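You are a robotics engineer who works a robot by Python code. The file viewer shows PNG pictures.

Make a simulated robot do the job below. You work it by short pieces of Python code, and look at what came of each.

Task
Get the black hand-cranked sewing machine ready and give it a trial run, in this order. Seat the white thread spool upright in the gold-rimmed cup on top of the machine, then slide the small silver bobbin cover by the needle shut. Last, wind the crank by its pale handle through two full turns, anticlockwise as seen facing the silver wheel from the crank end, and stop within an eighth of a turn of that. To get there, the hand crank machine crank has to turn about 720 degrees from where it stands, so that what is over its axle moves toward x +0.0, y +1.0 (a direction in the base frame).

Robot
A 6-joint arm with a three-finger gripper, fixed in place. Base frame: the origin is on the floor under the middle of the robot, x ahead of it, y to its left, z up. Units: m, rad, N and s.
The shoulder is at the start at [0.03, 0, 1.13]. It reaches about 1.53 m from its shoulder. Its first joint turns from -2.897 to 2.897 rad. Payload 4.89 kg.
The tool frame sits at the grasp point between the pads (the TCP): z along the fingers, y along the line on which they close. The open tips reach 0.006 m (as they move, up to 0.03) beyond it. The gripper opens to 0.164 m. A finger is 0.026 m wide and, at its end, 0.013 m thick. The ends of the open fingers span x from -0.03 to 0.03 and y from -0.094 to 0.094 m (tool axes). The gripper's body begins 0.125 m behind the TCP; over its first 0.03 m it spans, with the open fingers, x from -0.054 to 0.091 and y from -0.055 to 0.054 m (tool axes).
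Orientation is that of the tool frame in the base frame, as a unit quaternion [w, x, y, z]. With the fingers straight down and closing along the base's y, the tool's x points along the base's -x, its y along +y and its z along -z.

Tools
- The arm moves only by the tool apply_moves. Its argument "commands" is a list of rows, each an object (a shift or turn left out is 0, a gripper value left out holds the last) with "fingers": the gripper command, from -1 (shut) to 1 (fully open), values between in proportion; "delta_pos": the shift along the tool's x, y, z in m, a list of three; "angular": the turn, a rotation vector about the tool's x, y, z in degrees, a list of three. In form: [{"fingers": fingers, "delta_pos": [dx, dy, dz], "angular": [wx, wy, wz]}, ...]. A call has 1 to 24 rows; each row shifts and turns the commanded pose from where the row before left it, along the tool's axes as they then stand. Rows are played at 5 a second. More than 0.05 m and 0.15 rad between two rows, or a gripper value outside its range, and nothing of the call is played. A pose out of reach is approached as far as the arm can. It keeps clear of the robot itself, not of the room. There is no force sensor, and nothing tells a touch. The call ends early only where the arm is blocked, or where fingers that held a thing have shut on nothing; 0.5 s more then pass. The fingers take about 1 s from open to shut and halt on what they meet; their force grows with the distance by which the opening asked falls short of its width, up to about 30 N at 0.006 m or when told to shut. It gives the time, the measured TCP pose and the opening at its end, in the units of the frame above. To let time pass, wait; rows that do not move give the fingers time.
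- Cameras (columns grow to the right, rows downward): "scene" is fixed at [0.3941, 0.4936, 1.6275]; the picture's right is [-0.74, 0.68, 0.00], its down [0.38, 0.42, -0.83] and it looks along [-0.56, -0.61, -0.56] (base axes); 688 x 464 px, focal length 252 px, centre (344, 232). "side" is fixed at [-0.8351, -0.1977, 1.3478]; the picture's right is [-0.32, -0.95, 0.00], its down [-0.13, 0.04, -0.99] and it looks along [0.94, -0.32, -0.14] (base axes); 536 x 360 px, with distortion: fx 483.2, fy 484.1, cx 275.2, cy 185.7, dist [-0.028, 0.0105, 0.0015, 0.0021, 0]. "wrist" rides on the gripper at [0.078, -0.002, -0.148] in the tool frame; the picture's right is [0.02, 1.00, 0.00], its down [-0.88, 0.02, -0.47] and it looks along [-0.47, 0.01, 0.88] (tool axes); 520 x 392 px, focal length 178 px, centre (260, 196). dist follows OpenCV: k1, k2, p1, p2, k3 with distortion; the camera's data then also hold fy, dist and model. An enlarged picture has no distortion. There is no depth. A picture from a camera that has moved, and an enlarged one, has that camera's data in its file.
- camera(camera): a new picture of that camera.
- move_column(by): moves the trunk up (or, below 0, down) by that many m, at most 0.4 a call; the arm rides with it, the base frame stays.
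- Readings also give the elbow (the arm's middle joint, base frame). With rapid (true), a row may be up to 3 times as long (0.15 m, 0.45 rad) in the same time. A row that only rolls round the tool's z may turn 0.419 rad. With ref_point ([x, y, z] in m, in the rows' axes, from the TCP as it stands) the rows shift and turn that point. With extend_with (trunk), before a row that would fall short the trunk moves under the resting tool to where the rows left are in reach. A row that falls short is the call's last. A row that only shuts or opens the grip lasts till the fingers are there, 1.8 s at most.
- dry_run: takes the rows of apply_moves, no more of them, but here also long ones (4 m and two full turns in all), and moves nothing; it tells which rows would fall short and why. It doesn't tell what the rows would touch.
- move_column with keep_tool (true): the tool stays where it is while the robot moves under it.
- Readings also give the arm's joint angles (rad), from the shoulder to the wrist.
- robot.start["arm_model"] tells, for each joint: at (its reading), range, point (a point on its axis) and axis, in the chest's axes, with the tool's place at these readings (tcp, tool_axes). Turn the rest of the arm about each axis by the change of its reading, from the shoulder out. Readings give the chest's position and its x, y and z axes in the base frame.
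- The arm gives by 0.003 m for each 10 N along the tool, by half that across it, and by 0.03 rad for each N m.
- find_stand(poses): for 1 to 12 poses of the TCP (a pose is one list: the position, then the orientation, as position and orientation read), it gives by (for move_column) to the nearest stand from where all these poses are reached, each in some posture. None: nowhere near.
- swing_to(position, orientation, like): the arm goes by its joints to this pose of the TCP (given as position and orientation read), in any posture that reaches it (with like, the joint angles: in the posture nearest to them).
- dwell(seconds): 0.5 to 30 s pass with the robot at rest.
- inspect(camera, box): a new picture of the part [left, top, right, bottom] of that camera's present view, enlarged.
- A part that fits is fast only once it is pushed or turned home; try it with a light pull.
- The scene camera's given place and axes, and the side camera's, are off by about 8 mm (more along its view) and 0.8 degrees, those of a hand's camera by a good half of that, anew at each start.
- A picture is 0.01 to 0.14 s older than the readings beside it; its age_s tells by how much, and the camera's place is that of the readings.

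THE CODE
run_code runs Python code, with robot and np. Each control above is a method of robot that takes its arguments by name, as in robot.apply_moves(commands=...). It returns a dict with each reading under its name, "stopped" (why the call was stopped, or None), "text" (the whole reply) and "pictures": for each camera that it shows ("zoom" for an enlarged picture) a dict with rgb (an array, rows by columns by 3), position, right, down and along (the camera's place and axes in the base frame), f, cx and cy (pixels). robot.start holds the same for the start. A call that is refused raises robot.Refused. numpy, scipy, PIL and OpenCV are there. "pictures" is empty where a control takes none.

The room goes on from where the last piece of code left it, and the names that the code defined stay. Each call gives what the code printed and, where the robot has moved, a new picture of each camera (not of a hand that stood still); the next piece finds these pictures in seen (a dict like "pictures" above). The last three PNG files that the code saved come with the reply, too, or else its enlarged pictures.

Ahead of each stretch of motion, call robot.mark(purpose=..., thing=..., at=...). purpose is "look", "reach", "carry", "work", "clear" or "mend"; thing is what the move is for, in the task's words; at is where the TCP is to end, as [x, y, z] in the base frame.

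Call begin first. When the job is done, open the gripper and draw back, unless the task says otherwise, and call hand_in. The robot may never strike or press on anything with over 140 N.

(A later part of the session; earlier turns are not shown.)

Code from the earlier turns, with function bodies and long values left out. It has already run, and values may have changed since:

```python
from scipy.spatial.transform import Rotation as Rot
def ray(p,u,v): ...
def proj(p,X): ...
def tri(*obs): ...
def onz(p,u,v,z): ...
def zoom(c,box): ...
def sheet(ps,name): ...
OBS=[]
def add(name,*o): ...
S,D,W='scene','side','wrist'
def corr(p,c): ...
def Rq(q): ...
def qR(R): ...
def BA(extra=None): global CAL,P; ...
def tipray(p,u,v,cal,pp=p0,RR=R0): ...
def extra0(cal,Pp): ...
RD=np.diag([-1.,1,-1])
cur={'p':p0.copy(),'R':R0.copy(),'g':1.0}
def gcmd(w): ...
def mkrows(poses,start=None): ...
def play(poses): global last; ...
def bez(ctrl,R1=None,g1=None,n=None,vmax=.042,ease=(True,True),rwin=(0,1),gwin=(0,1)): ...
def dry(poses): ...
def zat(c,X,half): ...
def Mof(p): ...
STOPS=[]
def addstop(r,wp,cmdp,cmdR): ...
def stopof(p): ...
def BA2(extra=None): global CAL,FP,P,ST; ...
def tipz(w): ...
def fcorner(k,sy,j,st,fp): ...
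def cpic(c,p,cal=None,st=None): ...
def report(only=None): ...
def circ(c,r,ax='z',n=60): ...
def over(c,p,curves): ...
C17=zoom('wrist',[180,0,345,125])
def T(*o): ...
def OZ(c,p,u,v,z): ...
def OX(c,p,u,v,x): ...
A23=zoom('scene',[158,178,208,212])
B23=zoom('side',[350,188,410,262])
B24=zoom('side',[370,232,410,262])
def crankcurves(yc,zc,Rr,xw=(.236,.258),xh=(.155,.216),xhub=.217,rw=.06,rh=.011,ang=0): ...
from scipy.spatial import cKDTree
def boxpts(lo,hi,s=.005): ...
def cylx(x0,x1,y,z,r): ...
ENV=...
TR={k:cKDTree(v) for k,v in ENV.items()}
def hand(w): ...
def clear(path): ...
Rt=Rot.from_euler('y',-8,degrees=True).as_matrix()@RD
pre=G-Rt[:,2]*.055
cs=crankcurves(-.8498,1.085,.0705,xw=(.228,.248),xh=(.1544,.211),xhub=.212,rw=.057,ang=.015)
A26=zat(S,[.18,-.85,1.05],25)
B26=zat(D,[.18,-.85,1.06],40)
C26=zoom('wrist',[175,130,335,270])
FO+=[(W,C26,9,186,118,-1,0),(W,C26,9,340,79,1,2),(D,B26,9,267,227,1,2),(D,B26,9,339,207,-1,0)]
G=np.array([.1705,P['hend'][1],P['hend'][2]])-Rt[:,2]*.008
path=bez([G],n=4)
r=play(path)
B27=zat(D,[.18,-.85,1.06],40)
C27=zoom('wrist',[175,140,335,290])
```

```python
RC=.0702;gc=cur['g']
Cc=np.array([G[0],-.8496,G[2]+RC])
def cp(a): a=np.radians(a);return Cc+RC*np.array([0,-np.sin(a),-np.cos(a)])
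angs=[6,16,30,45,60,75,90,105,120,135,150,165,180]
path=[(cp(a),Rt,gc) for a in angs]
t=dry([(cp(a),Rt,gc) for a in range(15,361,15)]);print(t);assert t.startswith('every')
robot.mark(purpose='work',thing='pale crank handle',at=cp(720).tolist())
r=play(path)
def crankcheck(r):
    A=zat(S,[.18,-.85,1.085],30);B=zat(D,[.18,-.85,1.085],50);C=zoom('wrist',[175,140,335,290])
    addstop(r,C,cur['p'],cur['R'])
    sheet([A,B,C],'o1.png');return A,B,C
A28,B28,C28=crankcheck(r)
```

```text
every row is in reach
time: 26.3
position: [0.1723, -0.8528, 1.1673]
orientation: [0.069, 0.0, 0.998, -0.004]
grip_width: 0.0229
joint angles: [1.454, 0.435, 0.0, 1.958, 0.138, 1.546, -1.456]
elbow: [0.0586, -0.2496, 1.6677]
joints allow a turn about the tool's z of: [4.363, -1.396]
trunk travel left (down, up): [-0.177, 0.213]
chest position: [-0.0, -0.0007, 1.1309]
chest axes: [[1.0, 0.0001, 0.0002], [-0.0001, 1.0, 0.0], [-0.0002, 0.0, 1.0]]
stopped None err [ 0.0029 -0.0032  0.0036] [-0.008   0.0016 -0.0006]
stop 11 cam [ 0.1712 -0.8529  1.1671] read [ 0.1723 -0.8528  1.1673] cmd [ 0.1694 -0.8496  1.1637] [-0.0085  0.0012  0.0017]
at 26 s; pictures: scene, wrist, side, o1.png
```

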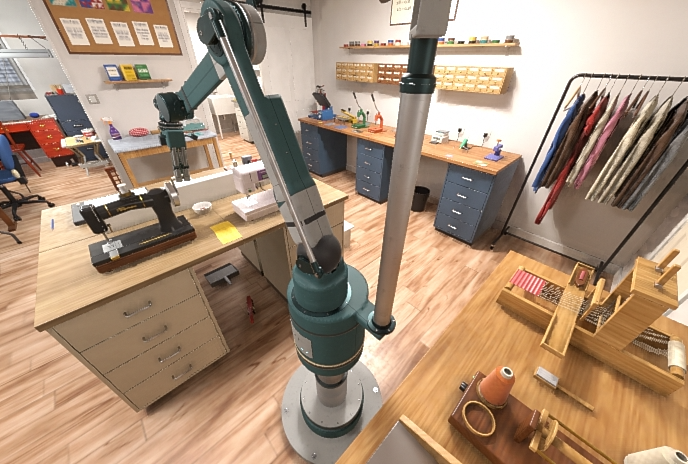

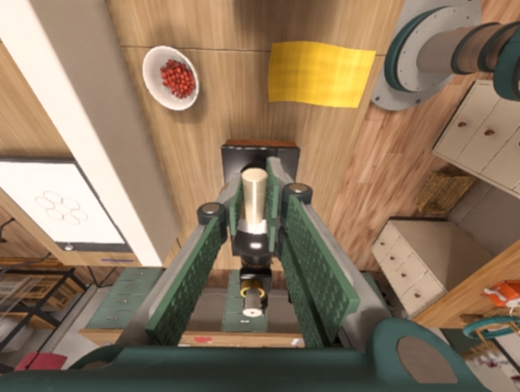

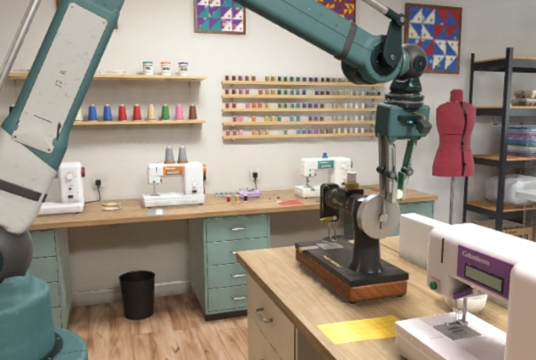

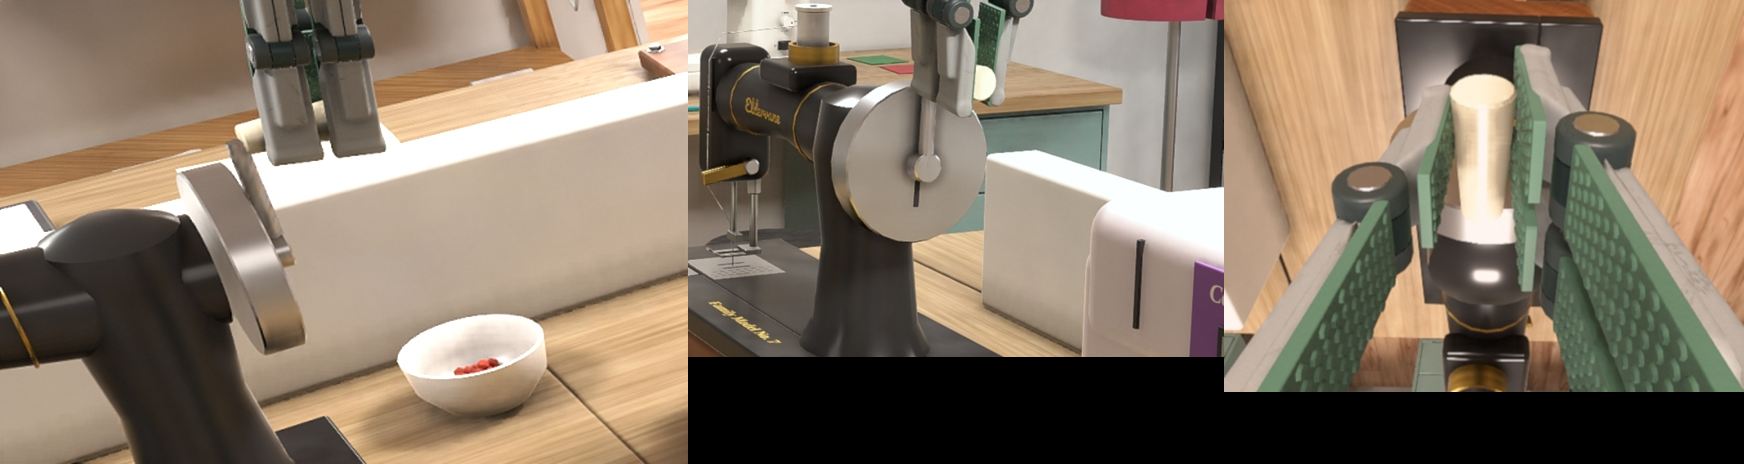

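```python
for k,C,B,uc,ub in ((10,C27,B27,(259,102),(293,266)),(11,C28,B28,(258,90),(292,83))):
    X,e=T((W,C,*uc),(D,B,*ub));s=STOPS[k]
    print(X,e,'in tool',s['R'].T@(X-s['p']),'R',np.hypot(*(X-P['hub'])[1:]),'tip corner',s['p']+s['R']@[-.03,0,.029])
print(OX(D,B28,241,168,.2124))
```

```text
[ 0.1537 -0.8508  1.0159] [0.0001, 0.0001] in tool [ 0.0169 -0.      0.0042] R 0.06925240236476232 tip corner [ 0.2037 -0.8507  0.998 ]
[ 0.154  -0.8522  1.1546] [0.0009, 0.0009] in tool [0.0187 0.0001 0.0094] R 0.06953266121558642 tip corner [ 0.205  -0.8524  1.1419]
[ 0.2124 -0.8505  1.0847]
at 26 s; pictures: none, as the robot has not moved
```

```python
RC=.0695;Cc=np.array([G[0],-.8498,G[2]+RC])
robot.mark(purpose='work',thing='pale crank handle',at=cp(721).tolist())
r=play([(cp(a),Rt,gc) for a in range(195,541,15)])
ok=r['stopped'] is None and abs(r['grip_width']-.0229)<.0015 and np.linalg.norm(np.array(r['position'])-cur['p'])<.009
print(ok,list(r['pictures']))
mid=r
if ok:
    r=play([(cp(a),Rt,gc) for a in list(range(555,706,15))+[715,721]])
A29,B29,C29=crankcheck(r)
if 'side' in mid['pictures']: sheet([mid['pictures']['side']],'o2.png')
```

```text
time: 31.7
position: [0.1705, -0.8521, 1.1667]
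orientation: [0.067, 0.0, 0.998, -0.003]
grip_width: 0.0229
joint angles: [1.452, 0.436, 0.0, 1.958, 0.129, 1.552, -1.456]
elbow: [0.0599, -0.2492, 1.6688]
joints allow a turn about the tool's z of: [4.363, -1.396]
trunk travel left (down, up): [-0.177, 0.213]
chest position: [-0.0, -0.0005, 1.1309]
chest axes: [[1.0, 0.0, 0.0002], [0.0, 1.0, -0.0002], [-0.0002, 0.0002, 1.0]]
stopped None err [ 0.0011 -0.0023  0.0044] [-0.006   0.0056 -0.0004]
True []
time: 34.9
position: [0.1714, -0.8501, 1.0225]
orientation: [0.072, 0.001, 0.997, 0.0]
grip_width: 0.0225
joint angles: [1.456, 0.552, 0.0, 2.194, 0.143, 1.553, -1.454]
elbow: [0.0663, -0.3112, 1.6368]
joints allow a turn about the tool's z of: [4.363, -1.396]
trunk travel left (down, up): [-0.177, 0.213]
chest position: [0.0002, -0.0008, 1.131]
chest axes: [[1.0, 0.0, 0.0], [0.0, 1.0, 0.0], [0.0, 0.0, 1.0]]
stopped None err [ 0.002   0.0009 -0.0008] [ 0.0001 -0.0046 -0.002 ]
stop 12 cam [ 0.1722 -0.8499  1.021 ] read [ 0.1714 -0.8501  1.0225] cmd [ 0.1694 -0.851   1.0233] [-0.001  -0.0033 -0.0011]
at 35 s; pictures: scene, wrist, side, o1.png
```

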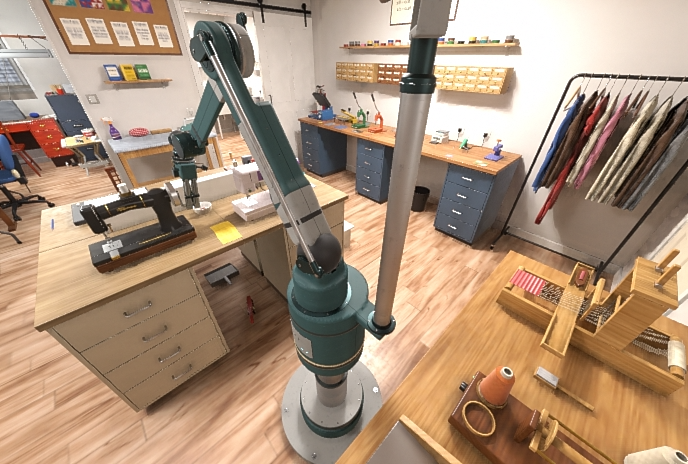

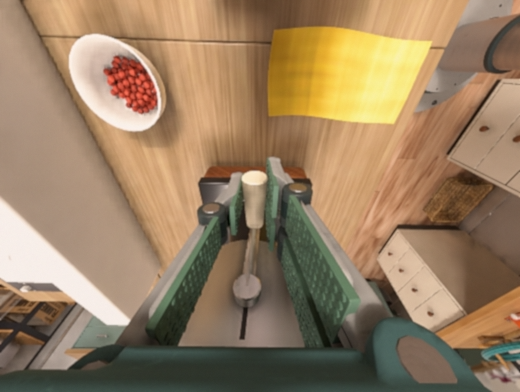

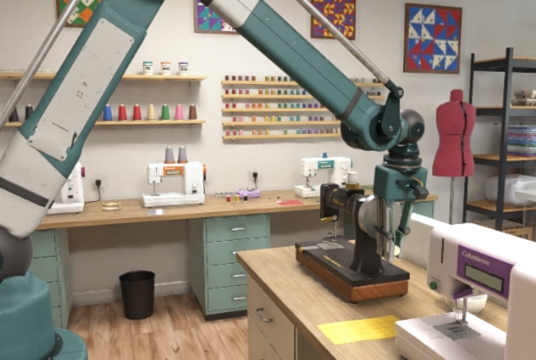

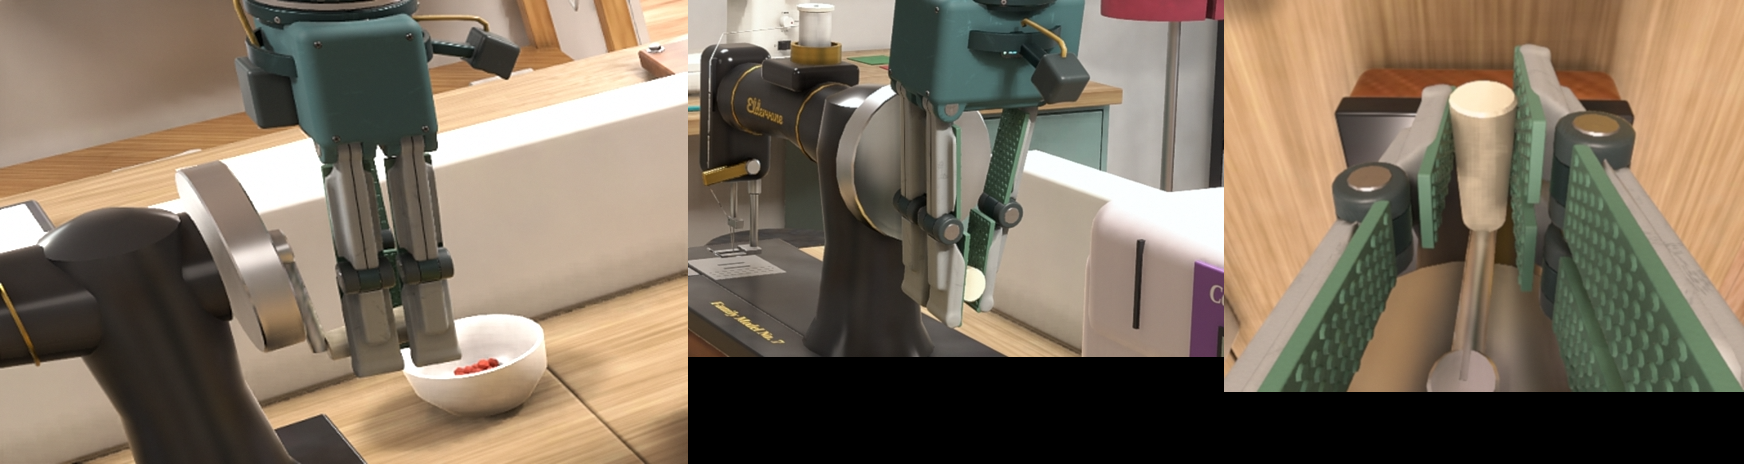

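```python
c0=cur['p'].copy();g=gcmd(.06)
end=np.array([.14,-.80,1.22])
robot.mark(purpose='clear',thing='pale crank handle',at=end.tolist())
cur['g']=g
path=[(c0,Rt,g)]+bez([c0-Rt[:,2]*.09+[-.01,0,0],c0-Rt[:,2]*.16+[-.01,0,0],end],g1=gcmd(.10),gwin=(.35,1))
clear(path)
r=play(path)
A30=zoom('scene',[70,170,220,280]);B30=zoom('side',[270,165,430,305]);B31=zoom('side',[350,188,410,262]);A31=zoom('scene',[158,178,208,212]);A32=zoom('scene',[90,225,150,275]);B32=zoom('side',[280,225,360,270])
sheet([A30,B30],'o1.png');sheet([A31,B31],'o2.png');sheet([A32,B32],'o3.png')
```

```text
[ 0.1694 -0.851   1.0233] -0.27 handle 0.018
[ 0.1659 -0.851   1.0373] -0.27 handle 0.018
[ 0.1589 -0.8508  1.0673] -0.27 handle 0.025
[ 0.1507 -0.849   1.1075] -0.23 hub 0.033
[ 0.1442 -0.8432  1.1477] -0.08 wheel 0.048
[ 0.1402 -0.8293  1.186 ] 0.06 wheel 0.067
[ 0.1396 -0.8109  1.2106] 0.17 wheel 0.082
[ 0.14 -0.8   1.22] 0.22 wheel 0.087
time: 37.4
position: [0.1411, -0.7987, 1.2192]
orientation: [0.07, 0.0, 0.998, -0.002]
grip_width: 0.0997
joint angles: [1.485, 0.316, 0.0, 1.906, 0.14, 1.555, -1.487]
elbow: [0.0474, -0.1839, 1.6983]
joints allow a turn about the tool's z of: [4.363, -1.396]
trunk travel left (down, up): [-0.177, 0.213]
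chest position: [0.0002, -0.0011, 1.1309]
chest axes: [[1.0, 0.0, 0.0], [0.0, 1.0, 0.0003], [0.0, -0.0003, 1.0]]
stopped None err [ 0.0011  0.0013 -0.0008] [-0.004  -0.0004 -0.0003]
at 37 s; pictures: scene, wrist, side, o1.png, o2.png, o3.png
```

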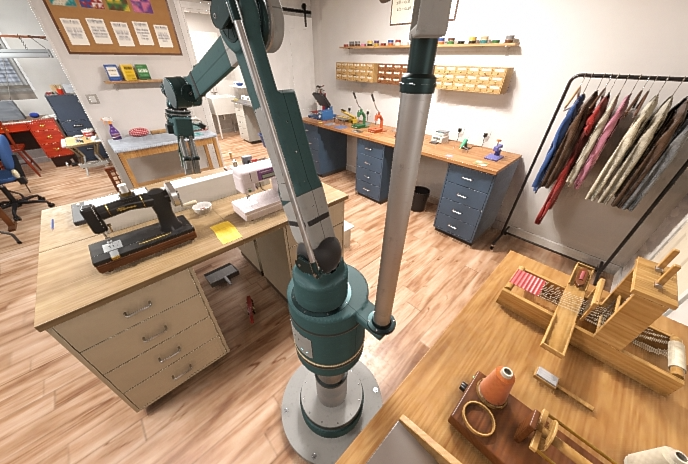

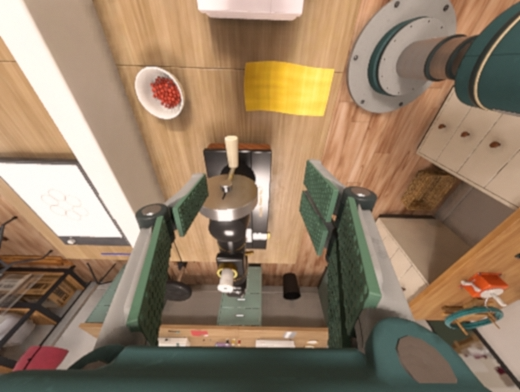

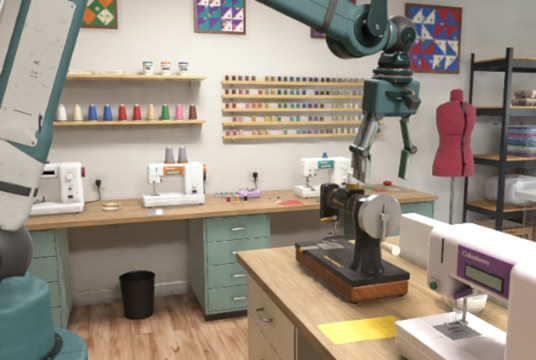

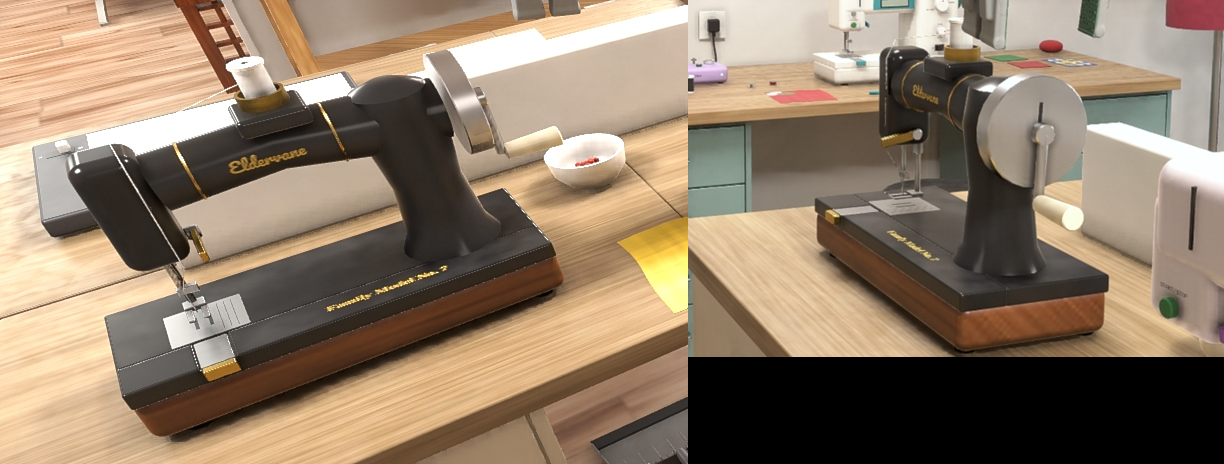

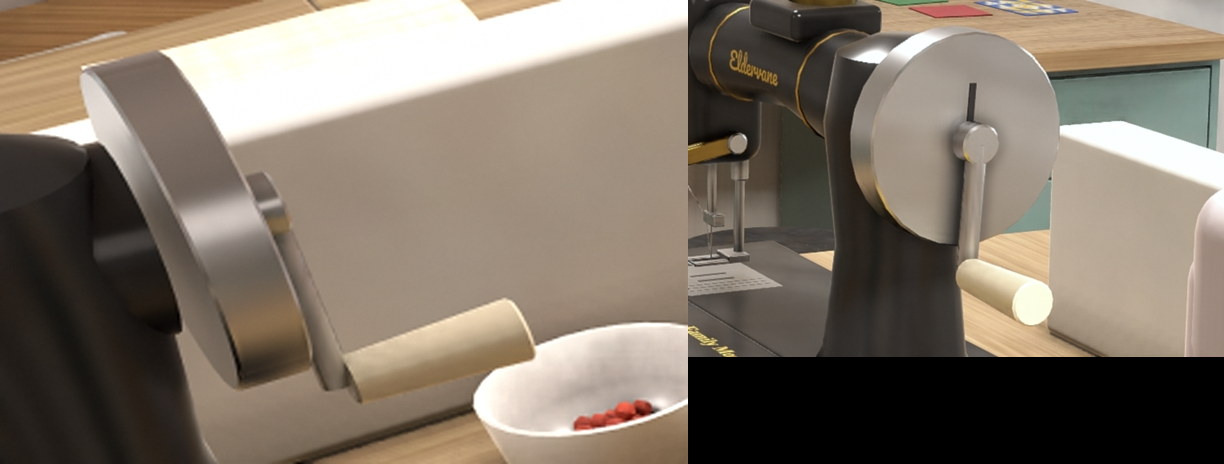

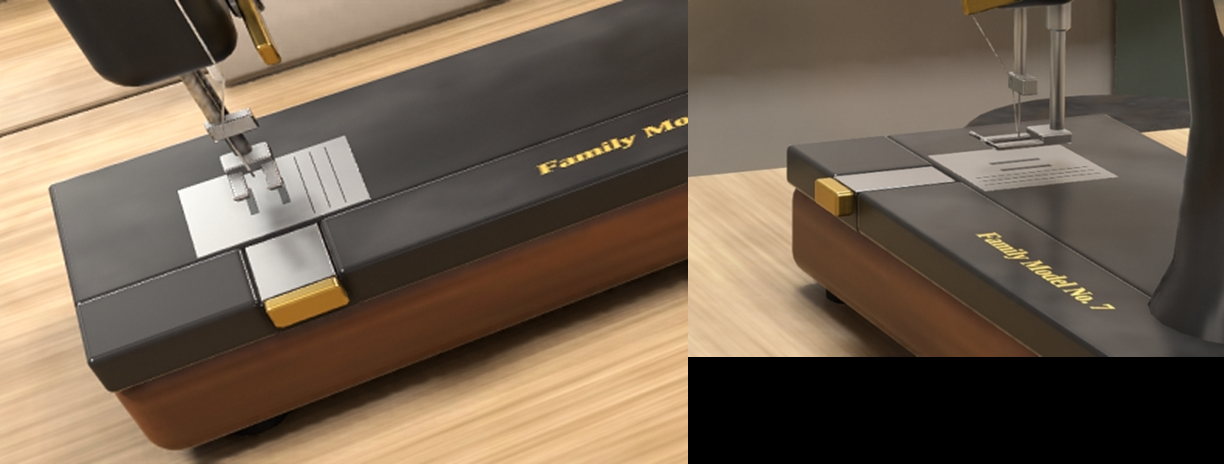

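```python
h2,_=T((S,A31,279,201),(D,B31,294,143));e2,_=T((S,A31,520,328),(D,B31,346,302))
b1,_=T((S,A32,88,361),(D,B32,101,145))
print('hub shift',h2-P['hub'],'bed1 shift',b1-P['bed1'])
print('angle',720+np.degrees(np.arctan2(-(e2[1]-h2[1]),h2[2]-e2[2])-np.arctan2(-(P['hend'][1]-P['hub'][1]),.07)))
print('cover inner',T((S,A32,316,222),(D,B32,267,180)),'outer',T((S,A32,334,275),(D,B32,167,191)))
A33=zat(S,P['cup']+[0,0,.01],20);B33=zat(D,P['cup']+[0,0,.015],25)
sheet([A33,B33],'o1.png')
```

```text
hub shift [-0.0007 -0.0039  0.0001] bed1 shift [-0.0008  0.0001  0.0001]
angle 717.3302001536548
cover inner (array([ 0.5162, -0.8114,  0.9296]), [0.0001, 0.0001]) outer (array([ 0.5162, -0.7607,  0.9288]), [0.0001, 0.0001])
at 37 s; pictures: o1.png
```

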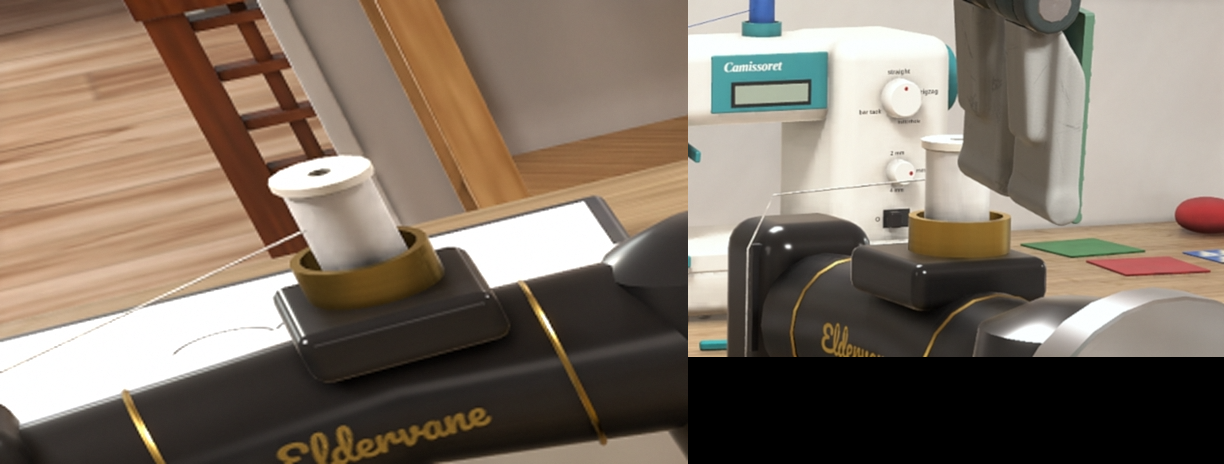

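Request:
hand_in()

```text
Handed in.
```

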